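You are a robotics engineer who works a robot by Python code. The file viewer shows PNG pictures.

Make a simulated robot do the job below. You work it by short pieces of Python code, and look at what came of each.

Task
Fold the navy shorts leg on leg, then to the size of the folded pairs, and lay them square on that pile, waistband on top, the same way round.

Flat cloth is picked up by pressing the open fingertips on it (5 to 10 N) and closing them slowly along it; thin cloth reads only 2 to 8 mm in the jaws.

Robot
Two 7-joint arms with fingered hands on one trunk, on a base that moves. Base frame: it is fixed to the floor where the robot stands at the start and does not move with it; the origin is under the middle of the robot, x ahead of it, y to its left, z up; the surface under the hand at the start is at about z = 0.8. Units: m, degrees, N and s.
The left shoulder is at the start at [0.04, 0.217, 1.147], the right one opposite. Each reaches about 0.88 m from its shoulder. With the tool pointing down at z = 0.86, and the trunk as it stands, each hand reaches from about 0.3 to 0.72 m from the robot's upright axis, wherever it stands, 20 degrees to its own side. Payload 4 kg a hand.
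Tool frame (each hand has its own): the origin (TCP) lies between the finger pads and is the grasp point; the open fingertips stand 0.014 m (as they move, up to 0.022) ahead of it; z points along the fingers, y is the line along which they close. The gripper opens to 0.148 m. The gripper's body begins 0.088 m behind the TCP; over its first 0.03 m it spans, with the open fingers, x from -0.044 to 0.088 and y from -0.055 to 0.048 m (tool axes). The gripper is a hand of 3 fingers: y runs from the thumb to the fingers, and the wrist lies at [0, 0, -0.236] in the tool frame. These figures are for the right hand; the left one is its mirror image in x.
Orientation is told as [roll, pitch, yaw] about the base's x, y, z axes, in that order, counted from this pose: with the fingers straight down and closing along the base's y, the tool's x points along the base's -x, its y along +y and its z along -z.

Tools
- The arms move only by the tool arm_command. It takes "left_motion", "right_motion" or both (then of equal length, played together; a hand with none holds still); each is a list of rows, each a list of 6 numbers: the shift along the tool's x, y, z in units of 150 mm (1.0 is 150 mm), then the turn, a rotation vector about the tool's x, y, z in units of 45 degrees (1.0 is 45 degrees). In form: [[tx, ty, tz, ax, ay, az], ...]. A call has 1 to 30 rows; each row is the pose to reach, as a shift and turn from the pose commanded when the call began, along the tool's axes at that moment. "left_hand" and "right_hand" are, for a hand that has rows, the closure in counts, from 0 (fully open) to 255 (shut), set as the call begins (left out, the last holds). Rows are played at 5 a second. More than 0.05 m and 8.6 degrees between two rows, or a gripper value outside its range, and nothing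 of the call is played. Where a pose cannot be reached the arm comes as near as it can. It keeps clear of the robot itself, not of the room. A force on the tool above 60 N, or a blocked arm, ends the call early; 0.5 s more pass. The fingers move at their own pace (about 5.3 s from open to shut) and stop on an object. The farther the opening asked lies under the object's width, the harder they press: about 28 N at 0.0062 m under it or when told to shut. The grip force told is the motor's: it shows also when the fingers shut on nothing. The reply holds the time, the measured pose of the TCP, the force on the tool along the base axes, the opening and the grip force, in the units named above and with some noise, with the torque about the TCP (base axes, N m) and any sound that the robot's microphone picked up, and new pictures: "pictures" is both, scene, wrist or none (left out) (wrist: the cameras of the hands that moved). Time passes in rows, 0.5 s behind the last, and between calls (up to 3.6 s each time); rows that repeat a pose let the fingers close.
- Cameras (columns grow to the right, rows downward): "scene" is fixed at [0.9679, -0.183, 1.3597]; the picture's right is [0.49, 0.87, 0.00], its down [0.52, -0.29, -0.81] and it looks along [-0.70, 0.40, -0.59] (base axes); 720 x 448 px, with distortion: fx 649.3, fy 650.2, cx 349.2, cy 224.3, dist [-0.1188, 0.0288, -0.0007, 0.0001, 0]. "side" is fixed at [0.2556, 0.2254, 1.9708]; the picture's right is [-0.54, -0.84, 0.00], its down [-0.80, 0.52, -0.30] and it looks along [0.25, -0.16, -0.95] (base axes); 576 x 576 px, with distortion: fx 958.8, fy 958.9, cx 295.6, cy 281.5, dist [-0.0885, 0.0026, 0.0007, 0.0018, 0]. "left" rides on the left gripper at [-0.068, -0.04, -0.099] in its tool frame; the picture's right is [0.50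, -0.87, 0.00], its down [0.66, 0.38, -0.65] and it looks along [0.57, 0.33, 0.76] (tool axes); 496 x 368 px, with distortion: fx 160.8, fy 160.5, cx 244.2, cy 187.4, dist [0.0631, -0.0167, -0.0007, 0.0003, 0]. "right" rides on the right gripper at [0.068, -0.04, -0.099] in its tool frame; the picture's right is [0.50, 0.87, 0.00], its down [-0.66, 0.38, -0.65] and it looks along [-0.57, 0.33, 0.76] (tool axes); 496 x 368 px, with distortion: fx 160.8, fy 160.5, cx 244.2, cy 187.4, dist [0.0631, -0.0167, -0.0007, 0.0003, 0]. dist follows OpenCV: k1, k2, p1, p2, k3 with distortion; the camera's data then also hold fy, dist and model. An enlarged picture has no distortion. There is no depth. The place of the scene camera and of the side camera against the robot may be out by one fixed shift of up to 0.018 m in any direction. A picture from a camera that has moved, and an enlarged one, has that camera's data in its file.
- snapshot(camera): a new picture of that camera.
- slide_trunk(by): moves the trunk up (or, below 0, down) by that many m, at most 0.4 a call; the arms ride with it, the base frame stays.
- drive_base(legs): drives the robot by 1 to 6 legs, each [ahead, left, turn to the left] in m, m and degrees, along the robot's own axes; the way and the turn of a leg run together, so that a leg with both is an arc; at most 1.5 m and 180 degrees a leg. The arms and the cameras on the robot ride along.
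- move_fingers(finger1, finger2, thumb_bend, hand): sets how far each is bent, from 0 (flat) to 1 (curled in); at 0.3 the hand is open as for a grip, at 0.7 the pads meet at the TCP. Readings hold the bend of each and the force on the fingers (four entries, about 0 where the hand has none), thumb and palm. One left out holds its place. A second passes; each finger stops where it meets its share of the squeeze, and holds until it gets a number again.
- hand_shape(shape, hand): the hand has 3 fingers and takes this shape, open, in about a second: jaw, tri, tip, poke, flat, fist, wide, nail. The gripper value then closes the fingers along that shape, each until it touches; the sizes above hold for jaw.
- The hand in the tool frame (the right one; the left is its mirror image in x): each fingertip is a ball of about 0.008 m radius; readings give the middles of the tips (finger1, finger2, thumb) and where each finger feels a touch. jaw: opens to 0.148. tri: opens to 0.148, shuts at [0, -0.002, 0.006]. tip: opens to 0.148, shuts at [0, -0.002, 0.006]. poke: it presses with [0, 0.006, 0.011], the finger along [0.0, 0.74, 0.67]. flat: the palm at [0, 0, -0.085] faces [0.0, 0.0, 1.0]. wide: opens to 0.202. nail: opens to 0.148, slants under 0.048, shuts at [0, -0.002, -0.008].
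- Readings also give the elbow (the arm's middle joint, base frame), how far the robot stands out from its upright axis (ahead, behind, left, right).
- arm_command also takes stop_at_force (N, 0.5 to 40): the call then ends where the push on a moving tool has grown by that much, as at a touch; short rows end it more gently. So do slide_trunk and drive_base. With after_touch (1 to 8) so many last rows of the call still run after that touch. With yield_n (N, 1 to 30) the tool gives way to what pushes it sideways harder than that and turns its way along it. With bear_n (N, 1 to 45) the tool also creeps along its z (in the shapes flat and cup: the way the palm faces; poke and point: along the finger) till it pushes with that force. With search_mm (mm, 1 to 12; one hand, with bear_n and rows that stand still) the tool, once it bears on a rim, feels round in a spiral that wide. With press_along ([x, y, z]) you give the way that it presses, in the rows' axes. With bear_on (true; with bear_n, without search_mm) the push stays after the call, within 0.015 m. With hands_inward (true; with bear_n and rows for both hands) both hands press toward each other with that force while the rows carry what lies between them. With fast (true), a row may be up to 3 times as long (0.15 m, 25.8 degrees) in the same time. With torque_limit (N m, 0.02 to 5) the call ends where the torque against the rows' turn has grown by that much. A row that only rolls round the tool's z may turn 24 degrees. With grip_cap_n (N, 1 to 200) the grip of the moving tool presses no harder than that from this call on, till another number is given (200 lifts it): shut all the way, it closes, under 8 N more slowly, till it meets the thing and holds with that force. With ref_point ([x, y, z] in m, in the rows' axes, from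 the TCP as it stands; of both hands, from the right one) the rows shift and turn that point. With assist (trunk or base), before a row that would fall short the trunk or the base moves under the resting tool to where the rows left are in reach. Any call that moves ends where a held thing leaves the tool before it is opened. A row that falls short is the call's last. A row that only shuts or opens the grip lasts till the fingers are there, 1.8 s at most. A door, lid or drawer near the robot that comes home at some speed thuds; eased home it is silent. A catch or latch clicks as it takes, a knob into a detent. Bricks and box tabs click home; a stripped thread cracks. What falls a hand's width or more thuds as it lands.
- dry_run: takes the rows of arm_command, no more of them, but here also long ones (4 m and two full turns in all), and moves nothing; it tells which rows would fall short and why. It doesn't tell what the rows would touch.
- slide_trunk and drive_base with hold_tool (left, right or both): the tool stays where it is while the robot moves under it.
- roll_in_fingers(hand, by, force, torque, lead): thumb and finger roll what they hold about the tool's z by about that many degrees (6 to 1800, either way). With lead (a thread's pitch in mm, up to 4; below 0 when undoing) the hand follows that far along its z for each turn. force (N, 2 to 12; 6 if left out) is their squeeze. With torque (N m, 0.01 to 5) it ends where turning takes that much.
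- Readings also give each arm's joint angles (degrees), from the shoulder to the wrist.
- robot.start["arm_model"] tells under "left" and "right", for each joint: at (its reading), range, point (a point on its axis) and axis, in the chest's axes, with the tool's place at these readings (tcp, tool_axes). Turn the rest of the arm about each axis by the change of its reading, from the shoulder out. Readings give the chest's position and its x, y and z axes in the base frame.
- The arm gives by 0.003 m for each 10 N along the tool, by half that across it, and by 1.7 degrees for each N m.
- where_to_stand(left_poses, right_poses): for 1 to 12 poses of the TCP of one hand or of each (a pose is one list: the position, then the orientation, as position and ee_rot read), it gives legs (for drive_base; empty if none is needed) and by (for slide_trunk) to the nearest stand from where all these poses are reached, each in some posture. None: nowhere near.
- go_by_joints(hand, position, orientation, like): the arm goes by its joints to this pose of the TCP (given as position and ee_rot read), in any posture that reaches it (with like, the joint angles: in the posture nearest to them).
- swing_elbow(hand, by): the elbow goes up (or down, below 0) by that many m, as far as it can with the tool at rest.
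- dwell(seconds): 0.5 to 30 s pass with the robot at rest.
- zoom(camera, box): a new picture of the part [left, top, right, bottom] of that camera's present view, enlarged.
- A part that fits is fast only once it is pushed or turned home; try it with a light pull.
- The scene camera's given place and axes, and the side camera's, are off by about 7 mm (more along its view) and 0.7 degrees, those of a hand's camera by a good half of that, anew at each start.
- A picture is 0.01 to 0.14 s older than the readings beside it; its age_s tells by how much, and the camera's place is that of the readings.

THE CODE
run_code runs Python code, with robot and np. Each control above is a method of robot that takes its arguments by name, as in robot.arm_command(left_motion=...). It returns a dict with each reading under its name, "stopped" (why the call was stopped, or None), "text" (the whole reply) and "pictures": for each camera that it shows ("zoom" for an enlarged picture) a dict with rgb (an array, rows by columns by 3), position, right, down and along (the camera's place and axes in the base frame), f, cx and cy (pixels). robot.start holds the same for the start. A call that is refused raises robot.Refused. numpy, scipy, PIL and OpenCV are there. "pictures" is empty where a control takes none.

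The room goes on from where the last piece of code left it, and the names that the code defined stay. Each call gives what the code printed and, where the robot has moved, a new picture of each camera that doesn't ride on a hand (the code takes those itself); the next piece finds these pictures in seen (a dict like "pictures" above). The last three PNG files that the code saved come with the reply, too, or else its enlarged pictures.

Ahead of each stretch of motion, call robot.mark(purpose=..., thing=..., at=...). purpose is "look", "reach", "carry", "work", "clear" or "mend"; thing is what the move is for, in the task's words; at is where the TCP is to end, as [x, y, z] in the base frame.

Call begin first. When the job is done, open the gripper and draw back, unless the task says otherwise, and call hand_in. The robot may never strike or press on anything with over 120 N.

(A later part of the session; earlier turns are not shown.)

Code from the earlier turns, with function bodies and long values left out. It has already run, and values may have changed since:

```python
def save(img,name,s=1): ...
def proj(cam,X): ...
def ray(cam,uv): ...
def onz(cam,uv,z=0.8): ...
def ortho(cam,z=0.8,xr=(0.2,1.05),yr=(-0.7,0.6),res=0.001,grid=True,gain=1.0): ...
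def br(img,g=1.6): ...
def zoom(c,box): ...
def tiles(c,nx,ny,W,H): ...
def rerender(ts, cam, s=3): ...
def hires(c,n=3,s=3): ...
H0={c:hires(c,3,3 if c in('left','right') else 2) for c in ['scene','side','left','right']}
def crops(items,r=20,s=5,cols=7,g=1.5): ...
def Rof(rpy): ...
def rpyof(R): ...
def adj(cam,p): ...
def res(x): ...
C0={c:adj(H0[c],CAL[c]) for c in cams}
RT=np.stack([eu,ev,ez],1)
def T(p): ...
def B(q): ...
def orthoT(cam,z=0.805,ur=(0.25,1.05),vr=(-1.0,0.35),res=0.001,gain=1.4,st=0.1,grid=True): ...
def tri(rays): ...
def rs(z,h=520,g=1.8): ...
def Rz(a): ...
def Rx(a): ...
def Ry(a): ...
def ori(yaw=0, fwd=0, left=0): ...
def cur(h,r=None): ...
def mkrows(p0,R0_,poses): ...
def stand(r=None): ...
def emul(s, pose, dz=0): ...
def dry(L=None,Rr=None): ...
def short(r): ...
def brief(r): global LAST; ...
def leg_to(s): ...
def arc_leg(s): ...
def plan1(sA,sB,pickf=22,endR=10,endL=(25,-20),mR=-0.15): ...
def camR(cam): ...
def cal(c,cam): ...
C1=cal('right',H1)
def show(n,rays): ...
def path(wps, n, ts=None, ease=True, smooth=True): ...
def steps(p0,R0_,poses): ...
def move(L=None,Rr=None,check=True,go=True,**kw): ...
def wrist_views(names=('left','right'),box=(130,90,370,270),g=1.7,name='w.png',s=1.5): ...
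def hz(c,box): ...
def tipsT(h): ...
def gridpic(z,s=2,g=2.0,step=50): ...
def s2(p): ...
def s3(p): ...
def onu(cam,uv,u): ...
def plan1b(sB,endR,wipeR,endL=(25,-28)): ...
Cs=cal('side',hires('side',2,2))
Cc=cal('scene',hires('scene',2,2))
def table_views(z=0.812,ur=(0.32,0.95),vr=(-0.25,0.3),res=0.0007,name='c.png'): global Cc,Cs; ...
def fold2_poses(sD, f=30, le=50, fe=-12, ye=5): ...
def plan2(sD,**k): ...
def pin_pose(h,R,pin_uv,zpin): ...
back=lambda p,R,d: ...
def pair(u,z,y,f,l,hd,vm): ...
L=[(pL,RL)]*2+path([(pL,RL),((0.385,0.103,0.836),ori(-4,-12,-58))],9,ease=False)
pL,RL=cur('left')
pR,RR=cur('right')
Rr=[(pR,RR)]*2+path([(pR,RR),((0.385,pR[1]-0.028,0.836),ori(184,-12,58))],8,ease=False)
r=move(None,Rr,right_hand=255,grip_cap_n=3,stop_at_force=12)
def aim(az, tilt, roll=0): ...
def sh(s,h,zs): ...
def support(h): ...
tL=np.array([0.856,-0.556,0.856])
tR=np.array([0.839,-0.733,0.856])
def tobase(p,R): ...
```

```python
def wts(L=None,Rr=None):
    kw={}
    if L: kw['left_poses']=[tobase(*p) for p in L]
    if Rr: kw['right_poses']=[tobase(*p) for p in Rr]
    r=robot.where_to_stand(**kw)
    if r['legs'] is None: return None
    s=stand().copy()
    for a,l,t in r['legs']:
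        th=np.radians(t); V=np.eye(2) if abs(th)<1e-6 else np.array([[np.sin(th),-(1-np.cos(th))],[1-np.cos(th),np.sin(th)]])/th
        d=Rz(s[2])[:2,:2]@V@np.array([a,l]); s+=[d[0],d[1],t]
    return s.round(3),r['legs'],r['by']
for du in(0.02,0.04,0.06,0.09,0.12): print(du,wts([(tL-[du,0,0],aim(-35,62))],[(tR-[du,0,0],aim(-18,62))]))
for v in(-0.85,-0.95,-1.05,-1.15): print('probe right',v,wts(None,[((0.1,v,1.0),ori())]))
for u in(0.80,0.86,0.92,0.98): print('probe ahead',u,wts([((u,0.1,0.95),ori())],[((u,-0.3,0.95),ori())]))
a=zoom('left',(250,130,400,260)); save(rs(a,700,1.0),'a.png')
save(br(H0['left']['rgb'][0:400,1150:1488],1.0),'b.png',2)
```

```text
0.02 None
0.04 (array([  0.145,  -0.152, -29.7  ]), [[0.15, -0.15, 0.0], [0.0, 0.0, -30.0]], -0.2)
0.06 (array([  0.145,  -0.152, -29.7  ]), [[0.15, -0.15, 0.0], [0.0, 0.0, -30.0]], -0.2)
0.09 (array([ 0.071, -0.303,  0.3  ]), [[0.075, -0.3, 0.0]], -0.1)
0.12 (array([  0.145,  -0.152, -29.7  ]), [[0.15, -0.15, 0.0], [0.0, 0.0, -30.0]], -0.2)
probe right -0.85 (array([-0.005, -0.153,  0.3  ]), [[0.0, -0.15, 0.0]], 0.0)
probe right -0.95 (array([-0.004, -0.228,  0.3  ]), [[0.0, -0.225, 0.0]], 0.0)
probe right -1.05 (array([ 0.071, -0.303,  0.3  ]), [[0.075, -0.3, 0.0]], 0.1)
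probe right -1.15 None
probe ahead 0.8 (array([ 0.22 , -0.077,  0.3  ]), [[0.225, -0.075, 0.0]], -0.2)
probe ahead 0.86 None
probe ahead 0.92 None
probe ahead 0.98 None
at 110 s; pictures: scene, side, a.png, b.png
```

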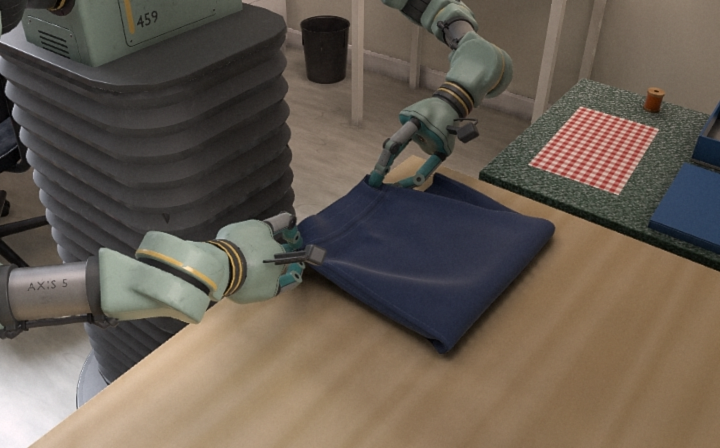

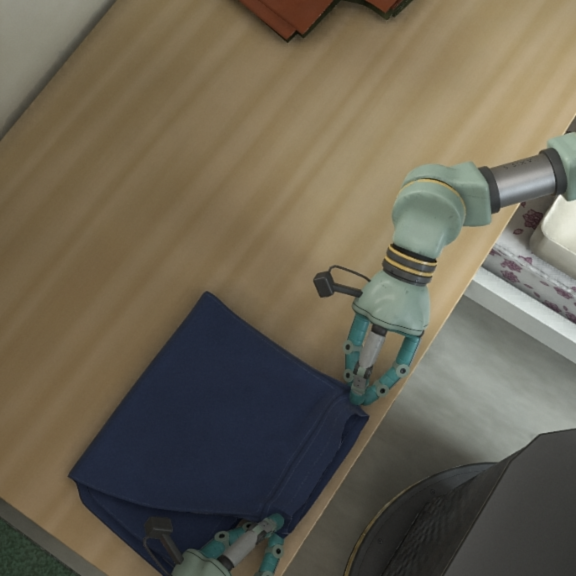

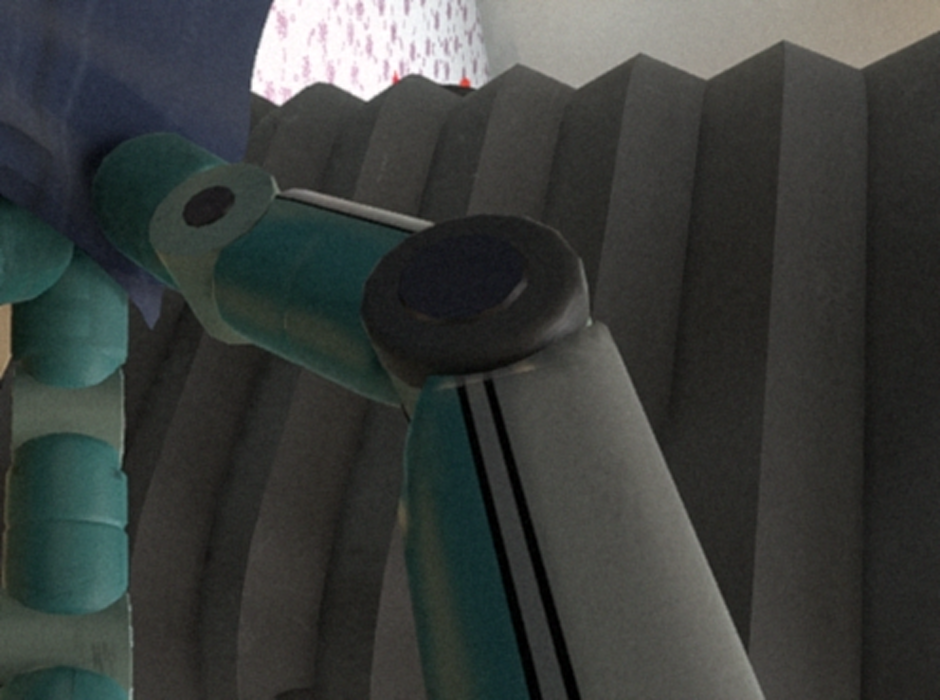

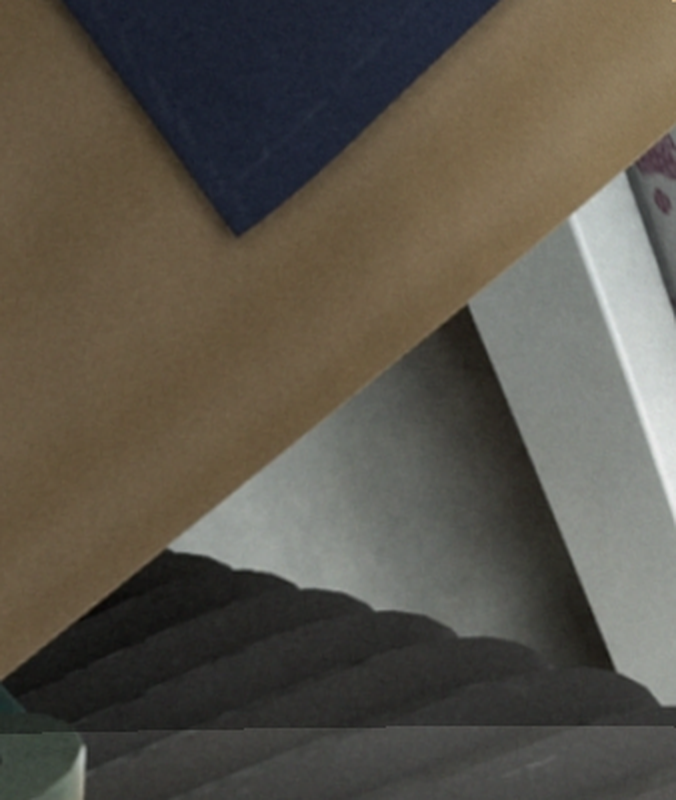

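```python
for v in(1.0,1.15,1.3,1.6): print('probe left',v,wts([((-0.1,v,1.0),ori())],None))
for u in(-0.8,-1.0,-1.3): print('probe back',u,wts([((u,0.4,1.0),ori())],None))
for u in(0.82,0.84,0.86,0.9,1.0): print('ahead high',u,wts([((u,0.2,1.1),ori())],[((u,-0.2,1.1),ori())]))
for u in(0.8,0.85,0.9,0.95): print('ahead low',u,wts([((u,0.2,0.83),ori())],[((u,-0.2,0.83),ori())]))
for v in(-1.0,-1.05,-1.1,-1.15): print('right',v,wts(None,[((-0.15,v,1.0),ori())]))
print('rail', [ (z,T(onz(C0['left'],[(1384,151),(1456,333),(1436,109),(1487,230)],z))[:,1].round(3)) for z in (0.25,0.28,0.3,0.32,0.38,0.4,0.42)])
```

```text
probe left 1.0 (array([-0.007,  0.297,  0.3  ]), [[0.0, 0.3, 0.0]], 0.0)
probe left 1.15 (array([-0.008,  0.447,  0.3  ]), [[0.0, 0.45, 0.0]], 0.0)
probe left 1.3 (array([-0.009,  0.597,  0.3  ]), [[0.0, 0.6, 0.0]], 0.0)
probe left 1.6 (array([-0.01 ,  0.897,  0.3  ]), [[0.0, 0.9, 0.0]], 0.0)
probe back -0.8 (array([-0.381, -0.005,  0.3  ]), [[-0.375, 0.0, 0.0]], 0.0)
probe back -1.0 (array([-0.532,  0.219,  0.3  ]), [[-0.525, 0.225, 0.0]], 0.1)
probe back -1.3 (array([-0.683,  0.444, 60.3  ]), [[-0.675, 0.45, 0.0], [0.0, 0.0, 60.0]], 0.0)
ahead high 0.82 None
ahead high 0.84 None
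ahead high 0.86 None
ahead high 0.9 None
ahead high 1.0 None
ahead low 0.8 (array([ 0.22 , -0.077,  0.3  ]), [[0.225, -0.075, 0.0]], -0.2)
ahead low 0.85 (array([ 0.22 , -0.077,  0.3  ]), [[0.225, -0.075, 0.0]], -0.2)
ahead low 0.9 None
ahead low 0.95 None
right -1.0 (array([-0.079, -0.303,  0.3  ]), [[-0.075, -0.3, 0.0]], 0.0)
right -1.05 (array([-0.154, -0.304,  0.3  ]), [[-0.15, -0.3, 0.0]], 0.1)
right -1.1 (array([-0.154, -0.304,  0.3  ]), [[-0.15, -0.3, 0.0]], 0.1)
right -1.15 None
rail [(0.25, array([-0.483, -0.481, -0.544, -0.552])), (0.28, array([-0.466, -0.464, -0.525, -0.533])), (0.3, array([-0.455, -0.453, -0.512, -0.52 ])), (0.32, array([-0.443, -0.442, -0.5  , -0.507])), (0.38, array([-0.41 , -0.408, -0.462, -0.469])), (0.4, array([-0.398, -0.397, -0.449, -0.457])), (0.42, array([-0.387, -0.386, -0.437, -0.444]))]
at 110 s; pictures: scene, side
```

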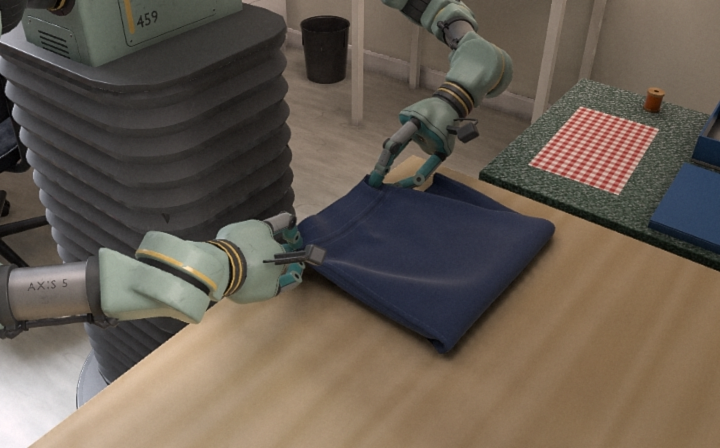

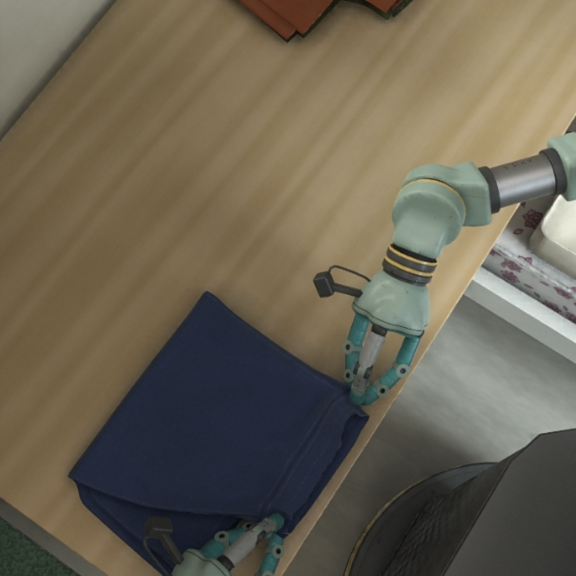

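```python
s=stand()
im=orthoT(Cs,1.015,ur=(0.0,0.3),vr=(-0.25,0.2),res=0.0005,st=0.02,gain=2.0); im2=orthoT(Cc,1.015,ur=(0.0,0.3),vr=(-0.25,0.2),res=0.0005,st=0.02,gain=2.0)
save(np.hstack([im,im2]),'a.png'); print(s)
def front(h): a=np.radians(abs(h)); return 0.15*np.cos(a)+0.088*np.sin(a)+0.077
def side_(h): a=np.radians(abs(h)); return 0.15*np.sin(a)+0.088*np.cos(a)+0.077
for h in(-5,-8,-11,-14,-17,-20,-23):
    v=-0.459+side_(h)+0.018; u=min(0.346-front(h)-0.012,0.36-np.sqrt(max(0,0.295**2-(v+0.39)**2)))
    s_=(u,v,h)
    print(h,np.round(s_,3),[ (t,round(float(np.linalg.norm(tL-0.236*aim(-28,t)[:,2]-sh(s_,'left',1.0))),3),round(float(np.linalg.norm(tR-0.236*aim(-14,t)[:,2]-sh(s_,'right',1.0))),3)) for t in(45,50,55,60)])
```

```text
[-0.0056 -0.0029  0.3   ]
-5 [ 0.094 -0.263 -5.   ] [(45, 0.701, 0.601), (50, 0.687, 0.587), (55, 0.675, 0.574), (60, 0.665, 0.564)]
-8 [ 0.096 -0.256 -8.   ] [(45, 0.693, 0.612), (50, 0.679, 0.597), (55, 0.667, 0.585), (60, 0.656, 0.574)]
-11 [  0.093  -0.249 -11.   ] [(45, 0.689, 0.628), (50, 0.675, 0.614), (55, 0.663, 0.601), (60, 0.652, 0.591)]
-14 [  0.09   -0.242 -14.   ] [(45, 0.684, 0.644), (50, 0.67, 0.629), (55, 0.658, 0.617), (60, 0.648, 0.607)]
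-17 [  0.088  -0.236 -17.   ] [(45, 0.679, 0.659), (50, 0.665, 0.645), (55, 0.653, 0.633), (60, 0.643, 0.622)]
-20 [  0.086  -0.23  -20.   ] [(45, 0.673, 0.674), (50, 0.659, 0.66), (55, 0.647, 0.648), (60, 0.637, 0.637)]
-23 [  0.085  -0.224 -23.   ] [(45, 0.666, 0.689), (50, 0.653, 0.675), (55, 0.64, 0.662), (60, 0.63, 0.652)]
at 110 s; pictures: a.png
```

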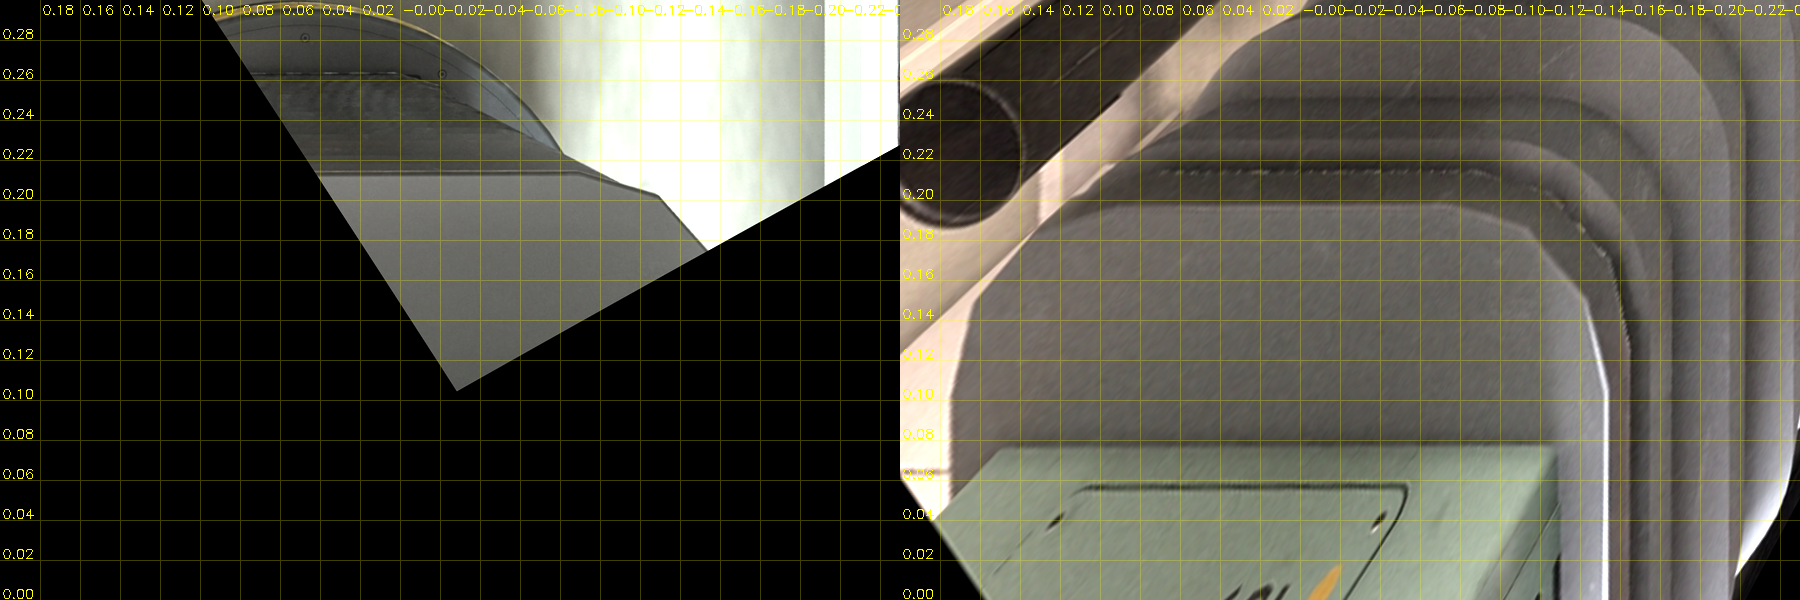

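```python
robot.mark(purpose='clear',thing='navy shorts',at=[float(x) for x in B([0.385,0.15,0.84])])
pL,RL=cur('left'); pR,RR=cur('right')
L=path([(pL,RL),(pL+[0,0.004,-0.002],RL),(pL+[0,0.05,0.0],RL)],7,ts=[0,0.45,1],ease=False)
Rr=path([(pR,RR),(pR+[0,-0.004,-0.002],RR),(pR+[0,-0.04,0.002],RR)],7,ts=[0,0.45,1],ease=False)
oL=Rz(-16)@ori(90,-6.5,0); oR=Rz(-9)@ori(90,-6.5,0)
L2=path([L[-1],((0.43,0.175,0.90),ori(18,-10,-40)),((0.565,0.13,0.90),oL)],17,ts=[0,0.33,1])
R2=path([Rr[-1],((0.43,-0.155,0.90),ori(152,-10,40)),((0.565,-0.052,0.90),oR)],17,ts=[0,0.33,1])
if move(L+L2,Rr+R2,go=False) is None: pass
```

```text
L step (np.float64(0.0171), np.float64(8.0))
R step (np.float64(0.0191), np.float64(9.2))
dry ok
at 110 s; pictures: scene, side
```

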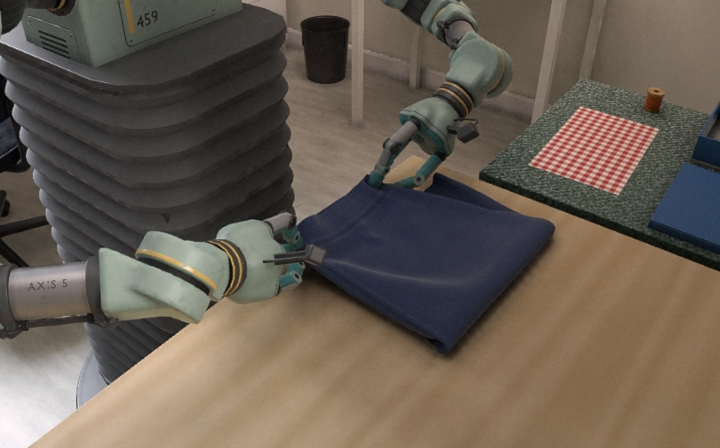

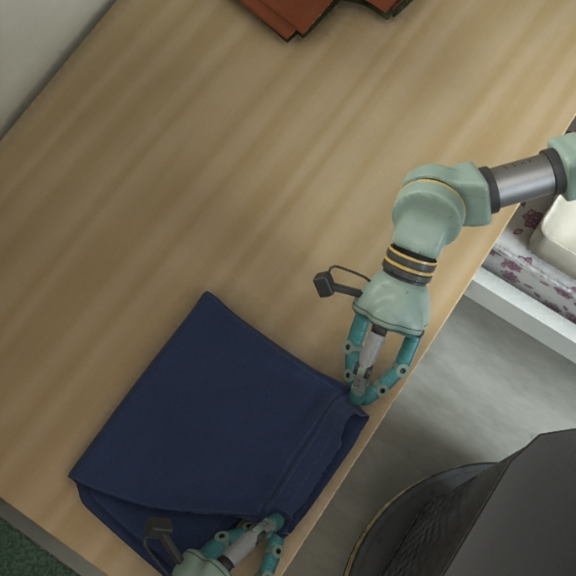

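```python
L=path([(pL,RL),(pL+[0,0.004,0.0],RL),(pL+[-0.004,0.03,0.008],RL)],6,ts=[0,0.5,1],ease=False)
Rr=path([(pR,RR),(pR+[0,-0.004,0.0],RR),(pR+[0,-0.028,0.005],RR)],6,ts=[0,0.5,1],ease=False)
L2=path([L[-1],((0.405,0.15,0.90),ori(14,-10,-42)),((0.565,0.13,0.90),oL)],20,ts=[0,0.3,1])
R2=path([Rr[-1],((0.415,-0.145,0.90),ori(154,-10,42)),((0.565,-0.052,0.90),oR)],20,ts=[0,0.3,1])
r=move(L+L2,Rr+R2,left_hand=205,right_hand=205,grip_cap_n=20)
if r:
    robot.mark(purpose='reach',thing='folded navy shorts',at=[float(x) for x in B([0.577,0.13,0.825])])
    for h in('left','right'):
        r=robot.move_fingers(finger1=0.685,finger2=0.685,thumb_bend=0.36,hand=h)
    brief(r); print(r['left_fingertips'],r['right_fingertips'])
    table_views(z=0.815,ur=(0.28,0.72),vr=(-0.25,0.3))
    wrist_views(box=(0,0,496,368),g=2)
    a=zoom('scene',(280,150,580,375)); save(rs(a,800,2.0),'a.png')
```

```text
L step (np.float64(0.015), np.float64(6.9))
R step (np.float64(0.0166), np.float64(7.7))
t 117.0 stopped: None stand [-0.006 -0.003  0.3  ] chest z 1.1485
  left p [0.5647 0.1303 0.901 ] dir [-0.1   0.03 -0.99] F [ 0.1  0.6 -0.5] w 0.0294 gf 0.1 bend [0.62, 0.62, 0.62] ff [0.1, 0.1, 0.0, 0.0, 0.1, 0.0] elbow [0.39 0.32 1.14]
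  right p [ 0.5653 -0.052   0.9005] dir [-0.11  0.02 -0.99] F [ 0.1 -0.3 -0.5] w 0.0291 gf 0.2 bend [0.62, 0.62, 0.62] ff [0.0, 0.0, 0.1, 0.0, 0.0, 0.0] elbow [ 0.4  -0.27  1.14]
  * left joints allow a turn about the tool's z of [170.0, -190.0]
  * right joints allow a turn about the tool's z of [160.0, -200.0]
t 119.5 stopped: None stand [-0.006 -0.003  0.3  ] chest z 1.1485
  left p [0.5649 0.1305 0.9006] dir [-0.1   0.03 -0.99] F [-0.1  0.6 -0.5] w 0.0653 gf 0.1 bend [0.68, 0.68, 0.37] ff [0.0, 0.0, 0.1, 0.1, 0.0, 0.1] elbow [0.39 0.32 1.14]
  right p [ 0.5659 -0.0518  0.8998] dir [-0.11  0.02 -0.99] F [ 0.1 -0.1 -0.4] w 0.0649 gf 0.0 bend [0.68, 0.68, 0.37] ff [0.1, 0.0, 0.0, 0.1, 0.0, 0.0] elbow [ 0.4  -0.26  1.14]
[[-0.0102, 0.0059, 0.0052], [0.0104, 0.0062, 0.006], [-0.001, -0.0734, 0.006]] [[0.0107, 0.0064, 0.0066], [-0.0111, 0.0065, 0.0063], [0.0003, -0.0735, 0.0066]]
at 120 s; pictures: scene, side, c.png, w.png, a.png
```

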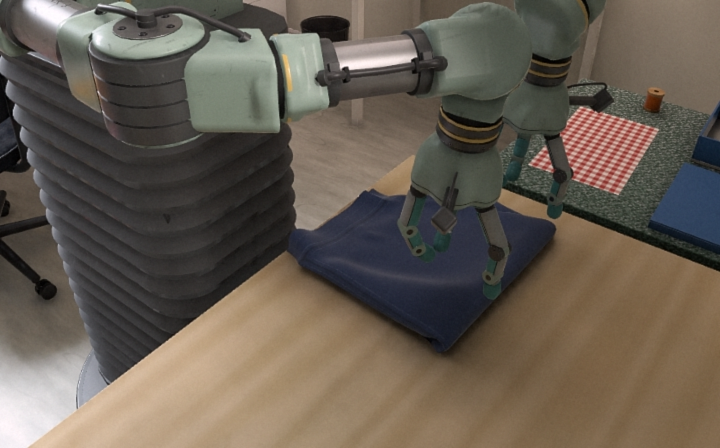

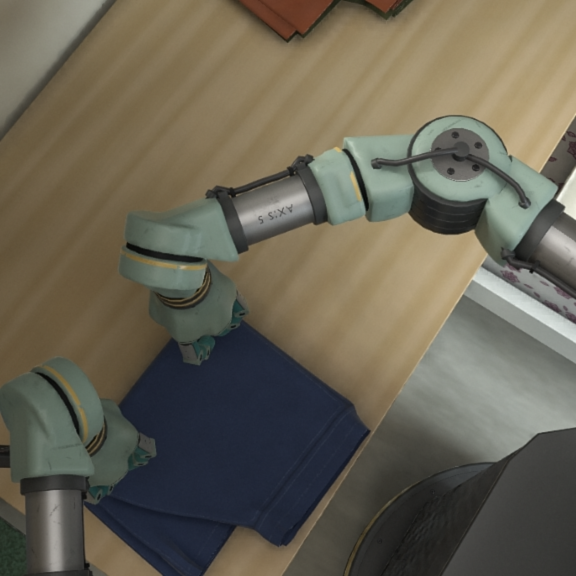

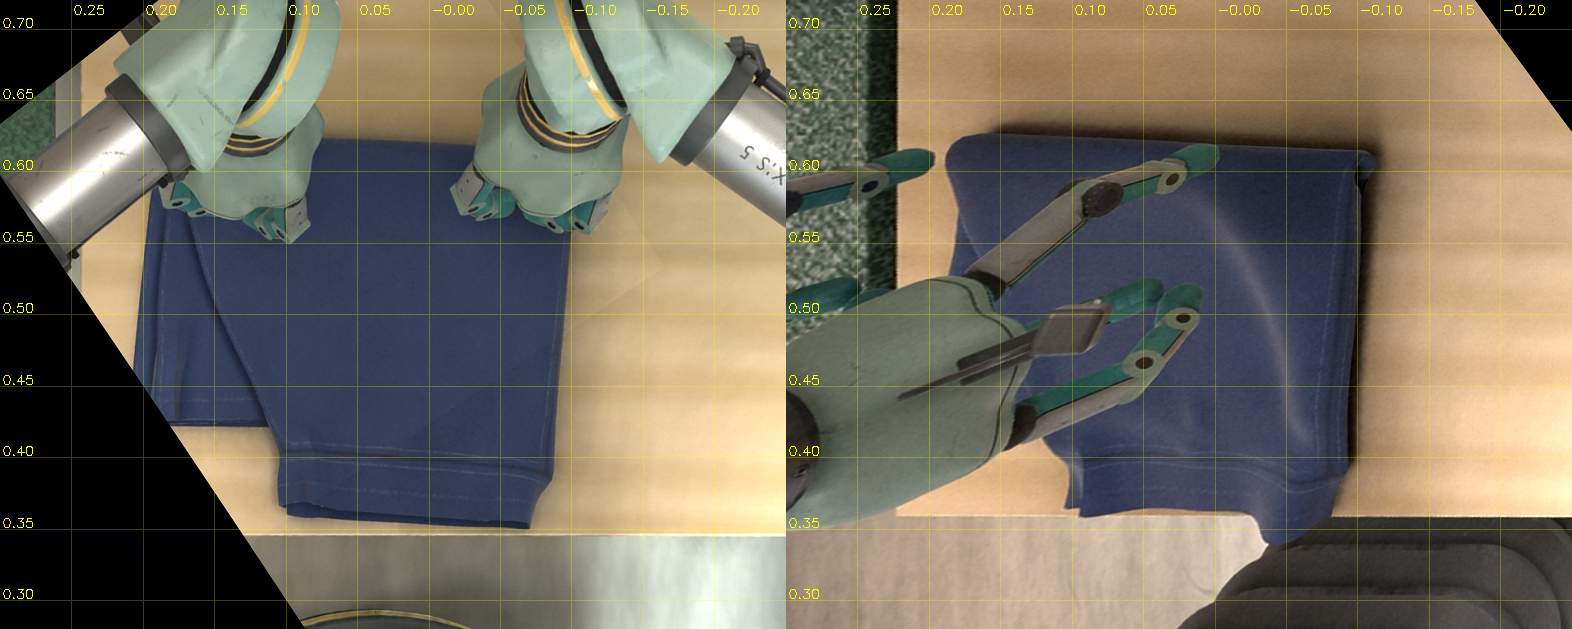

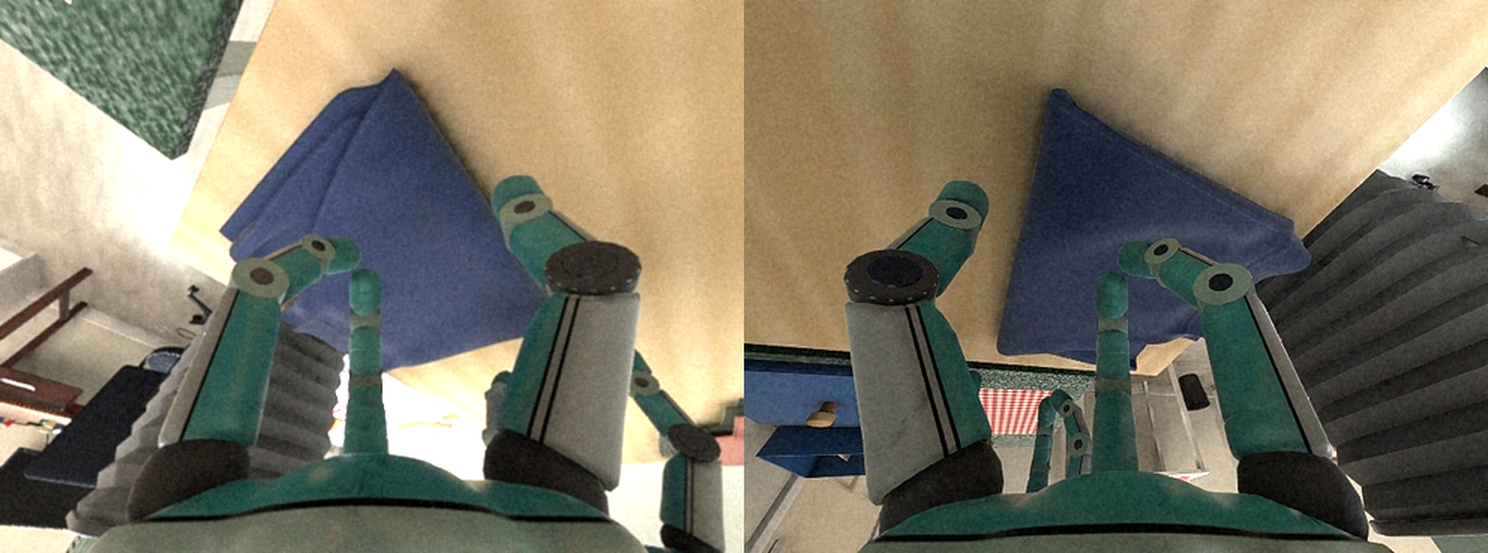

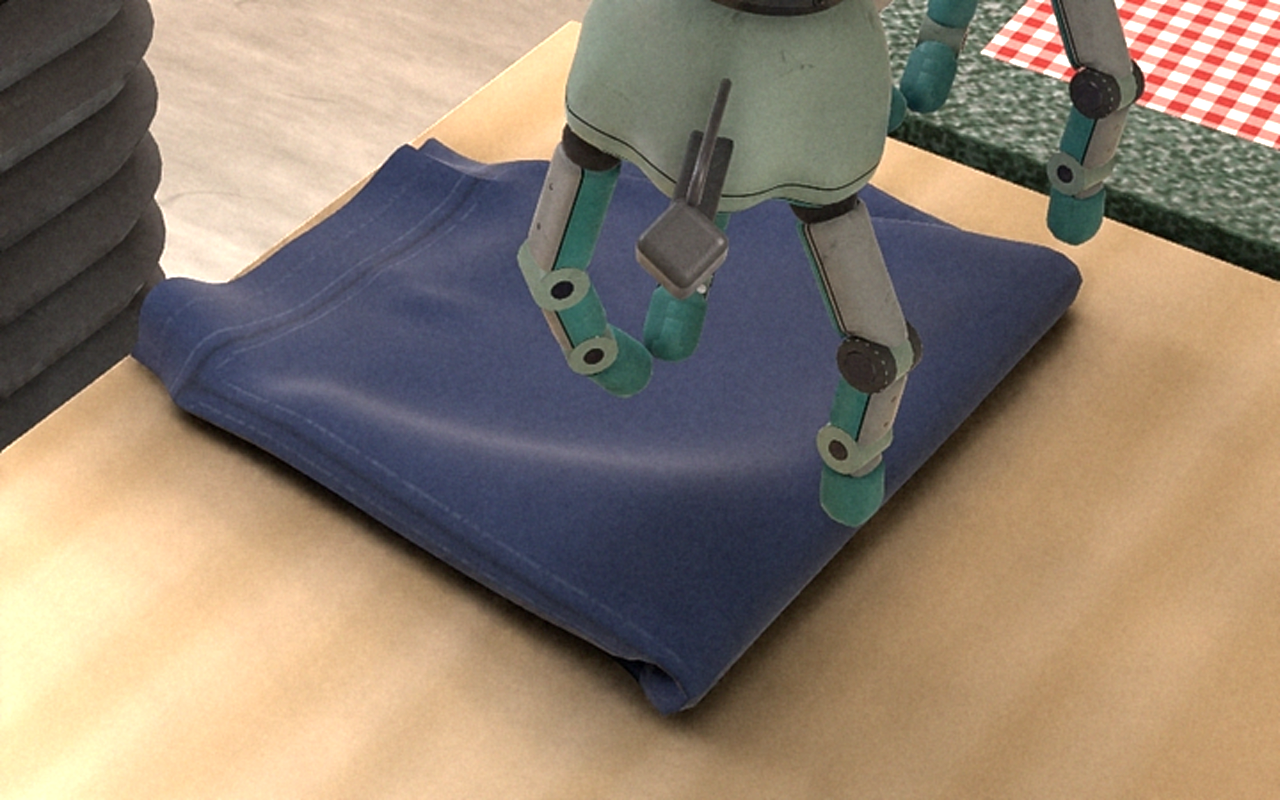

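```python
pL,tl=pin_pose('left',oL,(0.577,0.130),0.8185); pR,tr=pin_pose('right',oR,(0.569,-0.050),0.8185)
print(pL,tl,pR,tr)
L=path([cur('left'),(pL+[0,0,0.035],oL),(back(pL,oL,0.002),oL)],8,ts=[0,0.5,1])
Rr=path([cur('right'),(pR+[0,0,0.035],oR),(back(pR,oR,0.002),oR)],8,ts=[0,0.5,1])
r=move(L,Rr)
print(tipsT('left'),tipsT('right'))
r=brief(robot.arm_command(left_motion=[[0.]*6]*6,right_motion=[[0.]*6]*6,bear_n=5)); print(tipsT('left'),tipsT('right'))
wrist_views(box=(130,60,370,260),g=2)
```

```text
[0.5834 0.1283 0.8238] [[0.58   0.1398 0.8193]
 [0.574  0.1202 0.8185]
 [0.6531 0.1093 0.8095]] [ 0.576  -0.0513  0.8243] [[ 0.5673 -0.0608  0.8185]
 [ 0.5707 -0.0392  0.8188]
 [ 0.6474 -0.0629  0.8095]]
L step (np.float64(0.0132), np.float64(0.1))
R step (np.float64(0.012), np.float64(0.0))
t 121.7 stopped: None stand [-0.006 -0.003  0.3  ] chest z 1.1486
  left p [0.584  0.1286 0.8259] dir [-0.11  0.03 -0.99] F [0.  0.  0.6] w 0.0651 gf 0.0 bend [0.68, 0.68, 0.37] ff [0.1, 0.0, 0.1, 0.1, 0.0, 0.0] elbow [0.39 0.3  1.1 ]
  right p [ 0.576  -0.0517  0.8268] dir [-0.11  0.02 -0.99] F [-0.2  0.4  0.6] w 0.0651 gf 0.0 bend [0.68, 0.68, 0.38] ff [0.1, 0.1, 0.0, 0.0, 0.1, 0.0] elbow [ 0.4  -0.25  1.1 ]
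  * left joints allow a turn about the tool's z of [170.0, -190.0]
  * right joints allow a turn about the tool's z of [160.0, -200.0]
[[0.5805, 0.1402, 0.8214], [0.5746, 0.1204, 0.8206], [0.6539, 0.1102, 0.8116]] [[0.5673, -0.0611, 0.821], [0.5706, -0.0396, 0.8213], [0.6485, -0.0623, 0.813]]
t 123.5 stopped: None stand [-0.006 -0.003  0.3  ] chest z 1.1486
  left p [0.5834 0.129  0.8214] dir [-0.11  0.03 -0.99] F [ 0.1 -0.3  4.5] w 0.0666 gf 0.1 bend [0.68, 0.68, 0.37] ff [0.0, 0.1, 0.0, 0.0, 0.0, 0.0] elbow [0.39 0.3  1.09]
  right p [ 0.5757 -0.051   0.8227] dir [-0.11  0.02 -0.99] F [ 0.4 -0.2  3.3] w 0.0648 gf 0.1 bend [0.68, 0.68, 0.38] ff [0.0, 0.0, 0.0, 0.1, 0.1, 0.1] elbow [ 0.4  -0.25  1.09]
  * left joints allow a turn about the tool's z of [170.0, -190.0]
  * right joints allow a turn about the tool's z of [160.0, -200.0]
[[0.5808, 0.1403, 0.8159], [0.5751, 0.121, 0.8169], [0.6555, 0.1086, 0.8076]] [[0.567, -0.0605, 0.8169], [0.5713, -0.0401, 0.8168], [0.6483, -0.0616, 0.8089]]
at 123 s; pictures: scene, side, w.png
```

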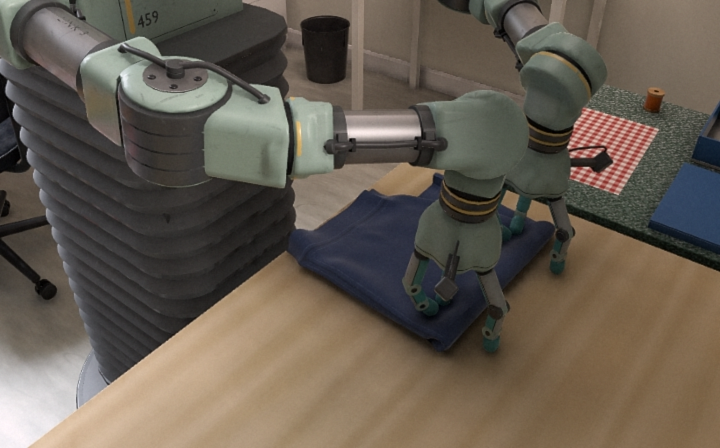

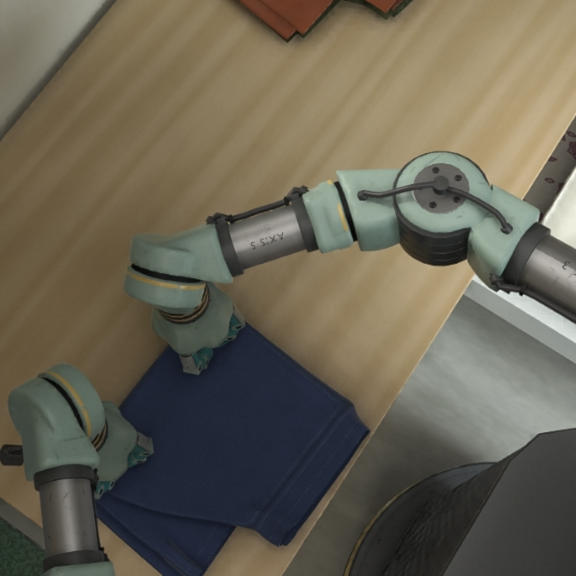

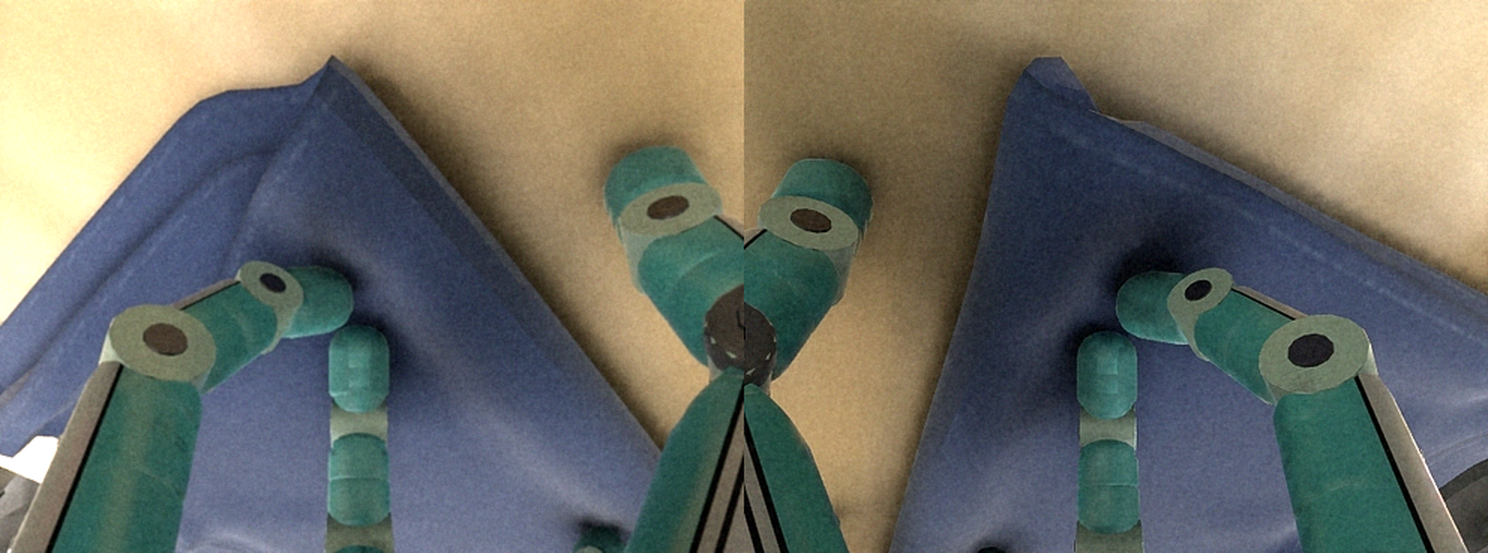

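```python
r=robot.move_fingers(thumb_bend=0.65,hand='left'); r=brief(robot.move_fingers(thumb_bend=0.65,hand='right')); print(tipsT('left'),tipsT('right'))
wrist_views(box=(150,70,350,240),g=2)
a=zoom('scene',(380,200,580,370)); save(rs(a,800,2.0),'a.png')
```

```text
t 126.3 stopped: None stand [-0.006 -0.003  0.3  ] chest z 1.1486
  left p [0.5832 0.1281 0.8224] dir [-0.11  0.02 -0.99] F [ 0.8 -0.8  4.6] w 0.0139 gf 0.0 bend [0.68, 0.67, 0.65] ff [0.0, 0.0, 0.0, 0.0, 0.1, 0.0] elbow [0.39 0.3  1.09]
  right p [ 0.5755 -0.0508  0.8233] dir [-0.11  0.02 -0.99] F [0.6 0.9 4.6] w 0.015 gf 0.0 bend [0.68, 0.67, 0.64] ff [0.0, 0.1, 0.0, 0.0, 0.1, 0.0] elbow [ 0.4  -0.25  1.09]
[[0.5785, 0.1391, 0.8168], [0.5721, 0.1207, 0.8173], [0.6021, 0.1224, 0.813]] [[0.5653, -0.0588, 0.8177], [0.57, -0.0388, 0.8177], [0.5961, -0.054, 0.8141]]
at 126 s; pictures: scene, side, w.png, a.png
```

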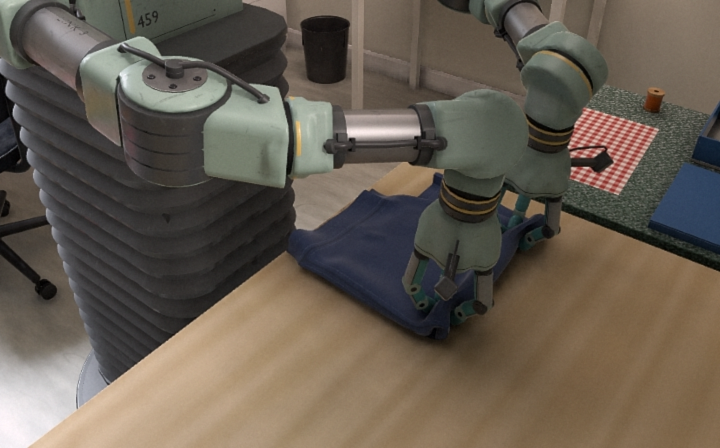

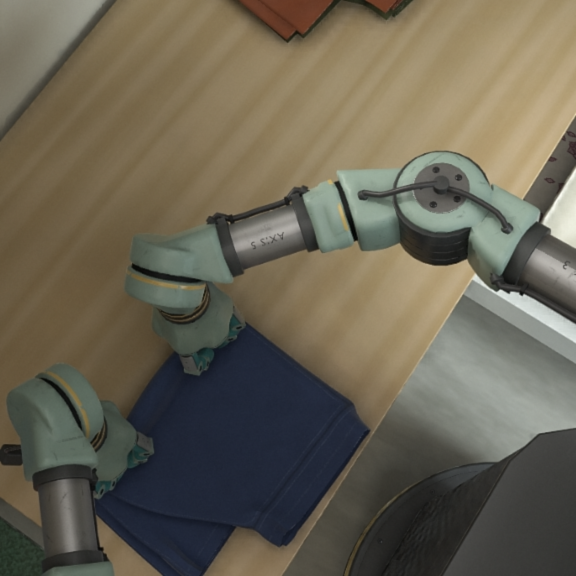

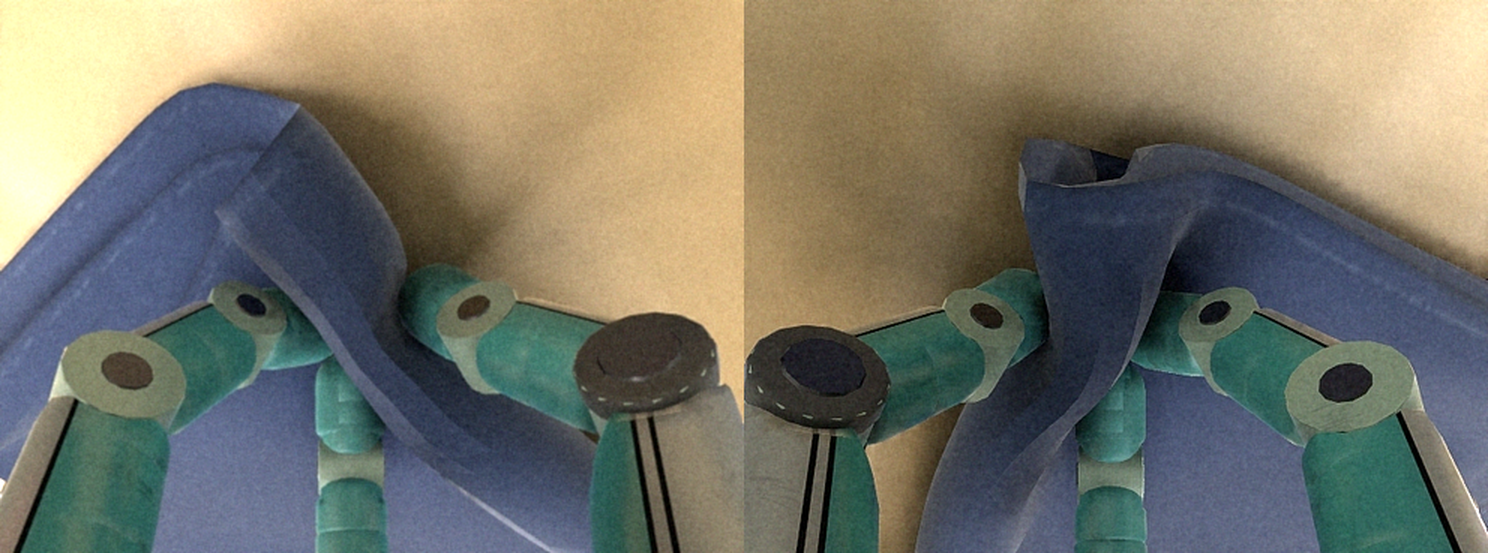

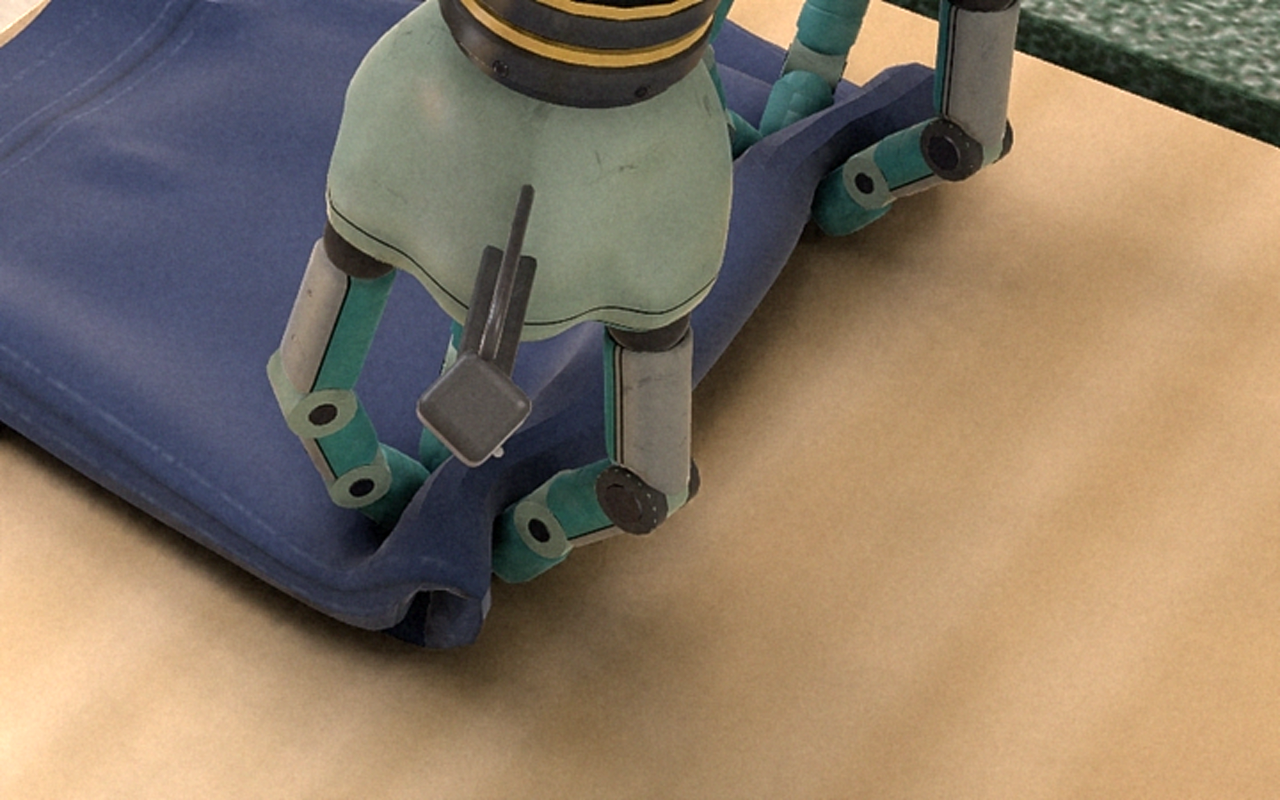

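```python
r=brief(robot.arm_command(left_motion=[[0.]*6]*3,right_motion=[[0.]*6]*3,left_hand=255,right_hand=255,grip_cap_n=22)); print(r['left_fingertips'],r['right_fingertips'])
wrist_views(box=(150,70,350,240),g=2)
sF=(0.097,-0.238,-19.5); PA=-5.3
pL,RL=cur('left'); pR,RR=cur('right'); HD=np.linalg.norm(pL-pR)/2; print('half',HD,np.degrees(np.arctan2(pR[0]-pL[0],pL[1]-pR[1])))
a1=Rz(PA)@np.array([1.,0,0]); b1=Rz(PA)@np.array([0,1.,0])
far_mid=np.array([0.8905,-0.6445,0])
def carry_pose(d,z,tilt,azL=-22,azR=-12,lat=0.002):
    # d: distance of the TCP line behind the pile's far edge
    c=far_mid-a1*d+b1*lat+[0,0,z]
    return (c+b1*HD,aim(azL,tilt)),(c-b1*HD,aim(azR,tilt))
LAY=[(0.335,1.09,18,-20,-12),(0.30,1.062,22,-20,-12),(0.19,0.962,36,-22,-12),(0.09,0.879,48,-26,-13),(0.056,0.868,53,-28,-14),(0.036,0.864,58,-30,-15)]
ws=[carry_pose(*w) for w in LAY]
for w in ws: print(w[0][0].round(3),w[1][0].round(3))
for dz in(-0.14,-0.10):
    L=[(pL+[-0.03,0,0.15],aim(-16,8)),emul(sF,ws[0][0])]+[emul(sF,w[0],dz) for w in ws]
    Rr=[(pR+[-0.03,0,0.15],aim(-9,8)),emul(sF,ws[0][1])]+[emul(sF,w[1],dz) for w in ws]
    print(dz,short(dry(L,Rr)))
```

```text
t 127.8 stopped: None stand [-0.006 -0.003  0.3  ] chest z 1.1486
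  left p [0.5834 0.1278 0.8227] dir [-0.11  0.03 -0.99] F [ 0.5 -0.   6. ] w 0.0063 gf 21.7 bend [0.71, 0.71, 0.65] ff [0.0, 0.0, 0.0, 0.1, 0.0, 0.1] elbow [0.39 0.29 1.09]
  right p [ 0.5756 -0.0507  0.8233] dir [-0.11  0.02 -0.99] F [0.6 1.5 4. ] w 0.0097 gf 21.6 bend [0.71, 0.71, 0.64] ff [0.0, 0.0, 0.0, 0.0, 0.0, 0.1] elbow [ 0.4  -0.25  1.09]
  * left joints allow a turn about the tool's z of [170.0, -190.0]
  * right joints allow a turn about the tool's z of [160.0, -200.0]
[[-0.0044, 0.0032, 0.0058], [0.0054, 0.0036, 0.0059], [-0.0004, -0.0158, 0.0056]] [[0.0044, 0.0026, 0.0062], [-0.0052, 0.0031, 0.0043], [0.0, -0.0184, 0.0058]]
half 0.08932888670525345 -2.508539261650803
[ 0.565 -0.523  1.09 ] [ 0.549 -0.701  1.09 ]
[ 0.6   -0.526  1.062] [ 0.584 -0.704  1.062]
[ 0.71  -0.536  0.962] [ 0.693 -0.714  0.962]
[ 0.809 -0.545  0.879] [ 0.793 -0.723  0.879]
[ 0.843 -0.548  0.868] [ 0.827 -0.726  0.868]
[ 0.863 -0.55   0.864] [ 0.847 -0.728  0.864]
-0.14 {'every row is in reach': ''}
-0.1 {'every row is in reach': ''}
at 128 s; pictures: scene, side, w.png
```

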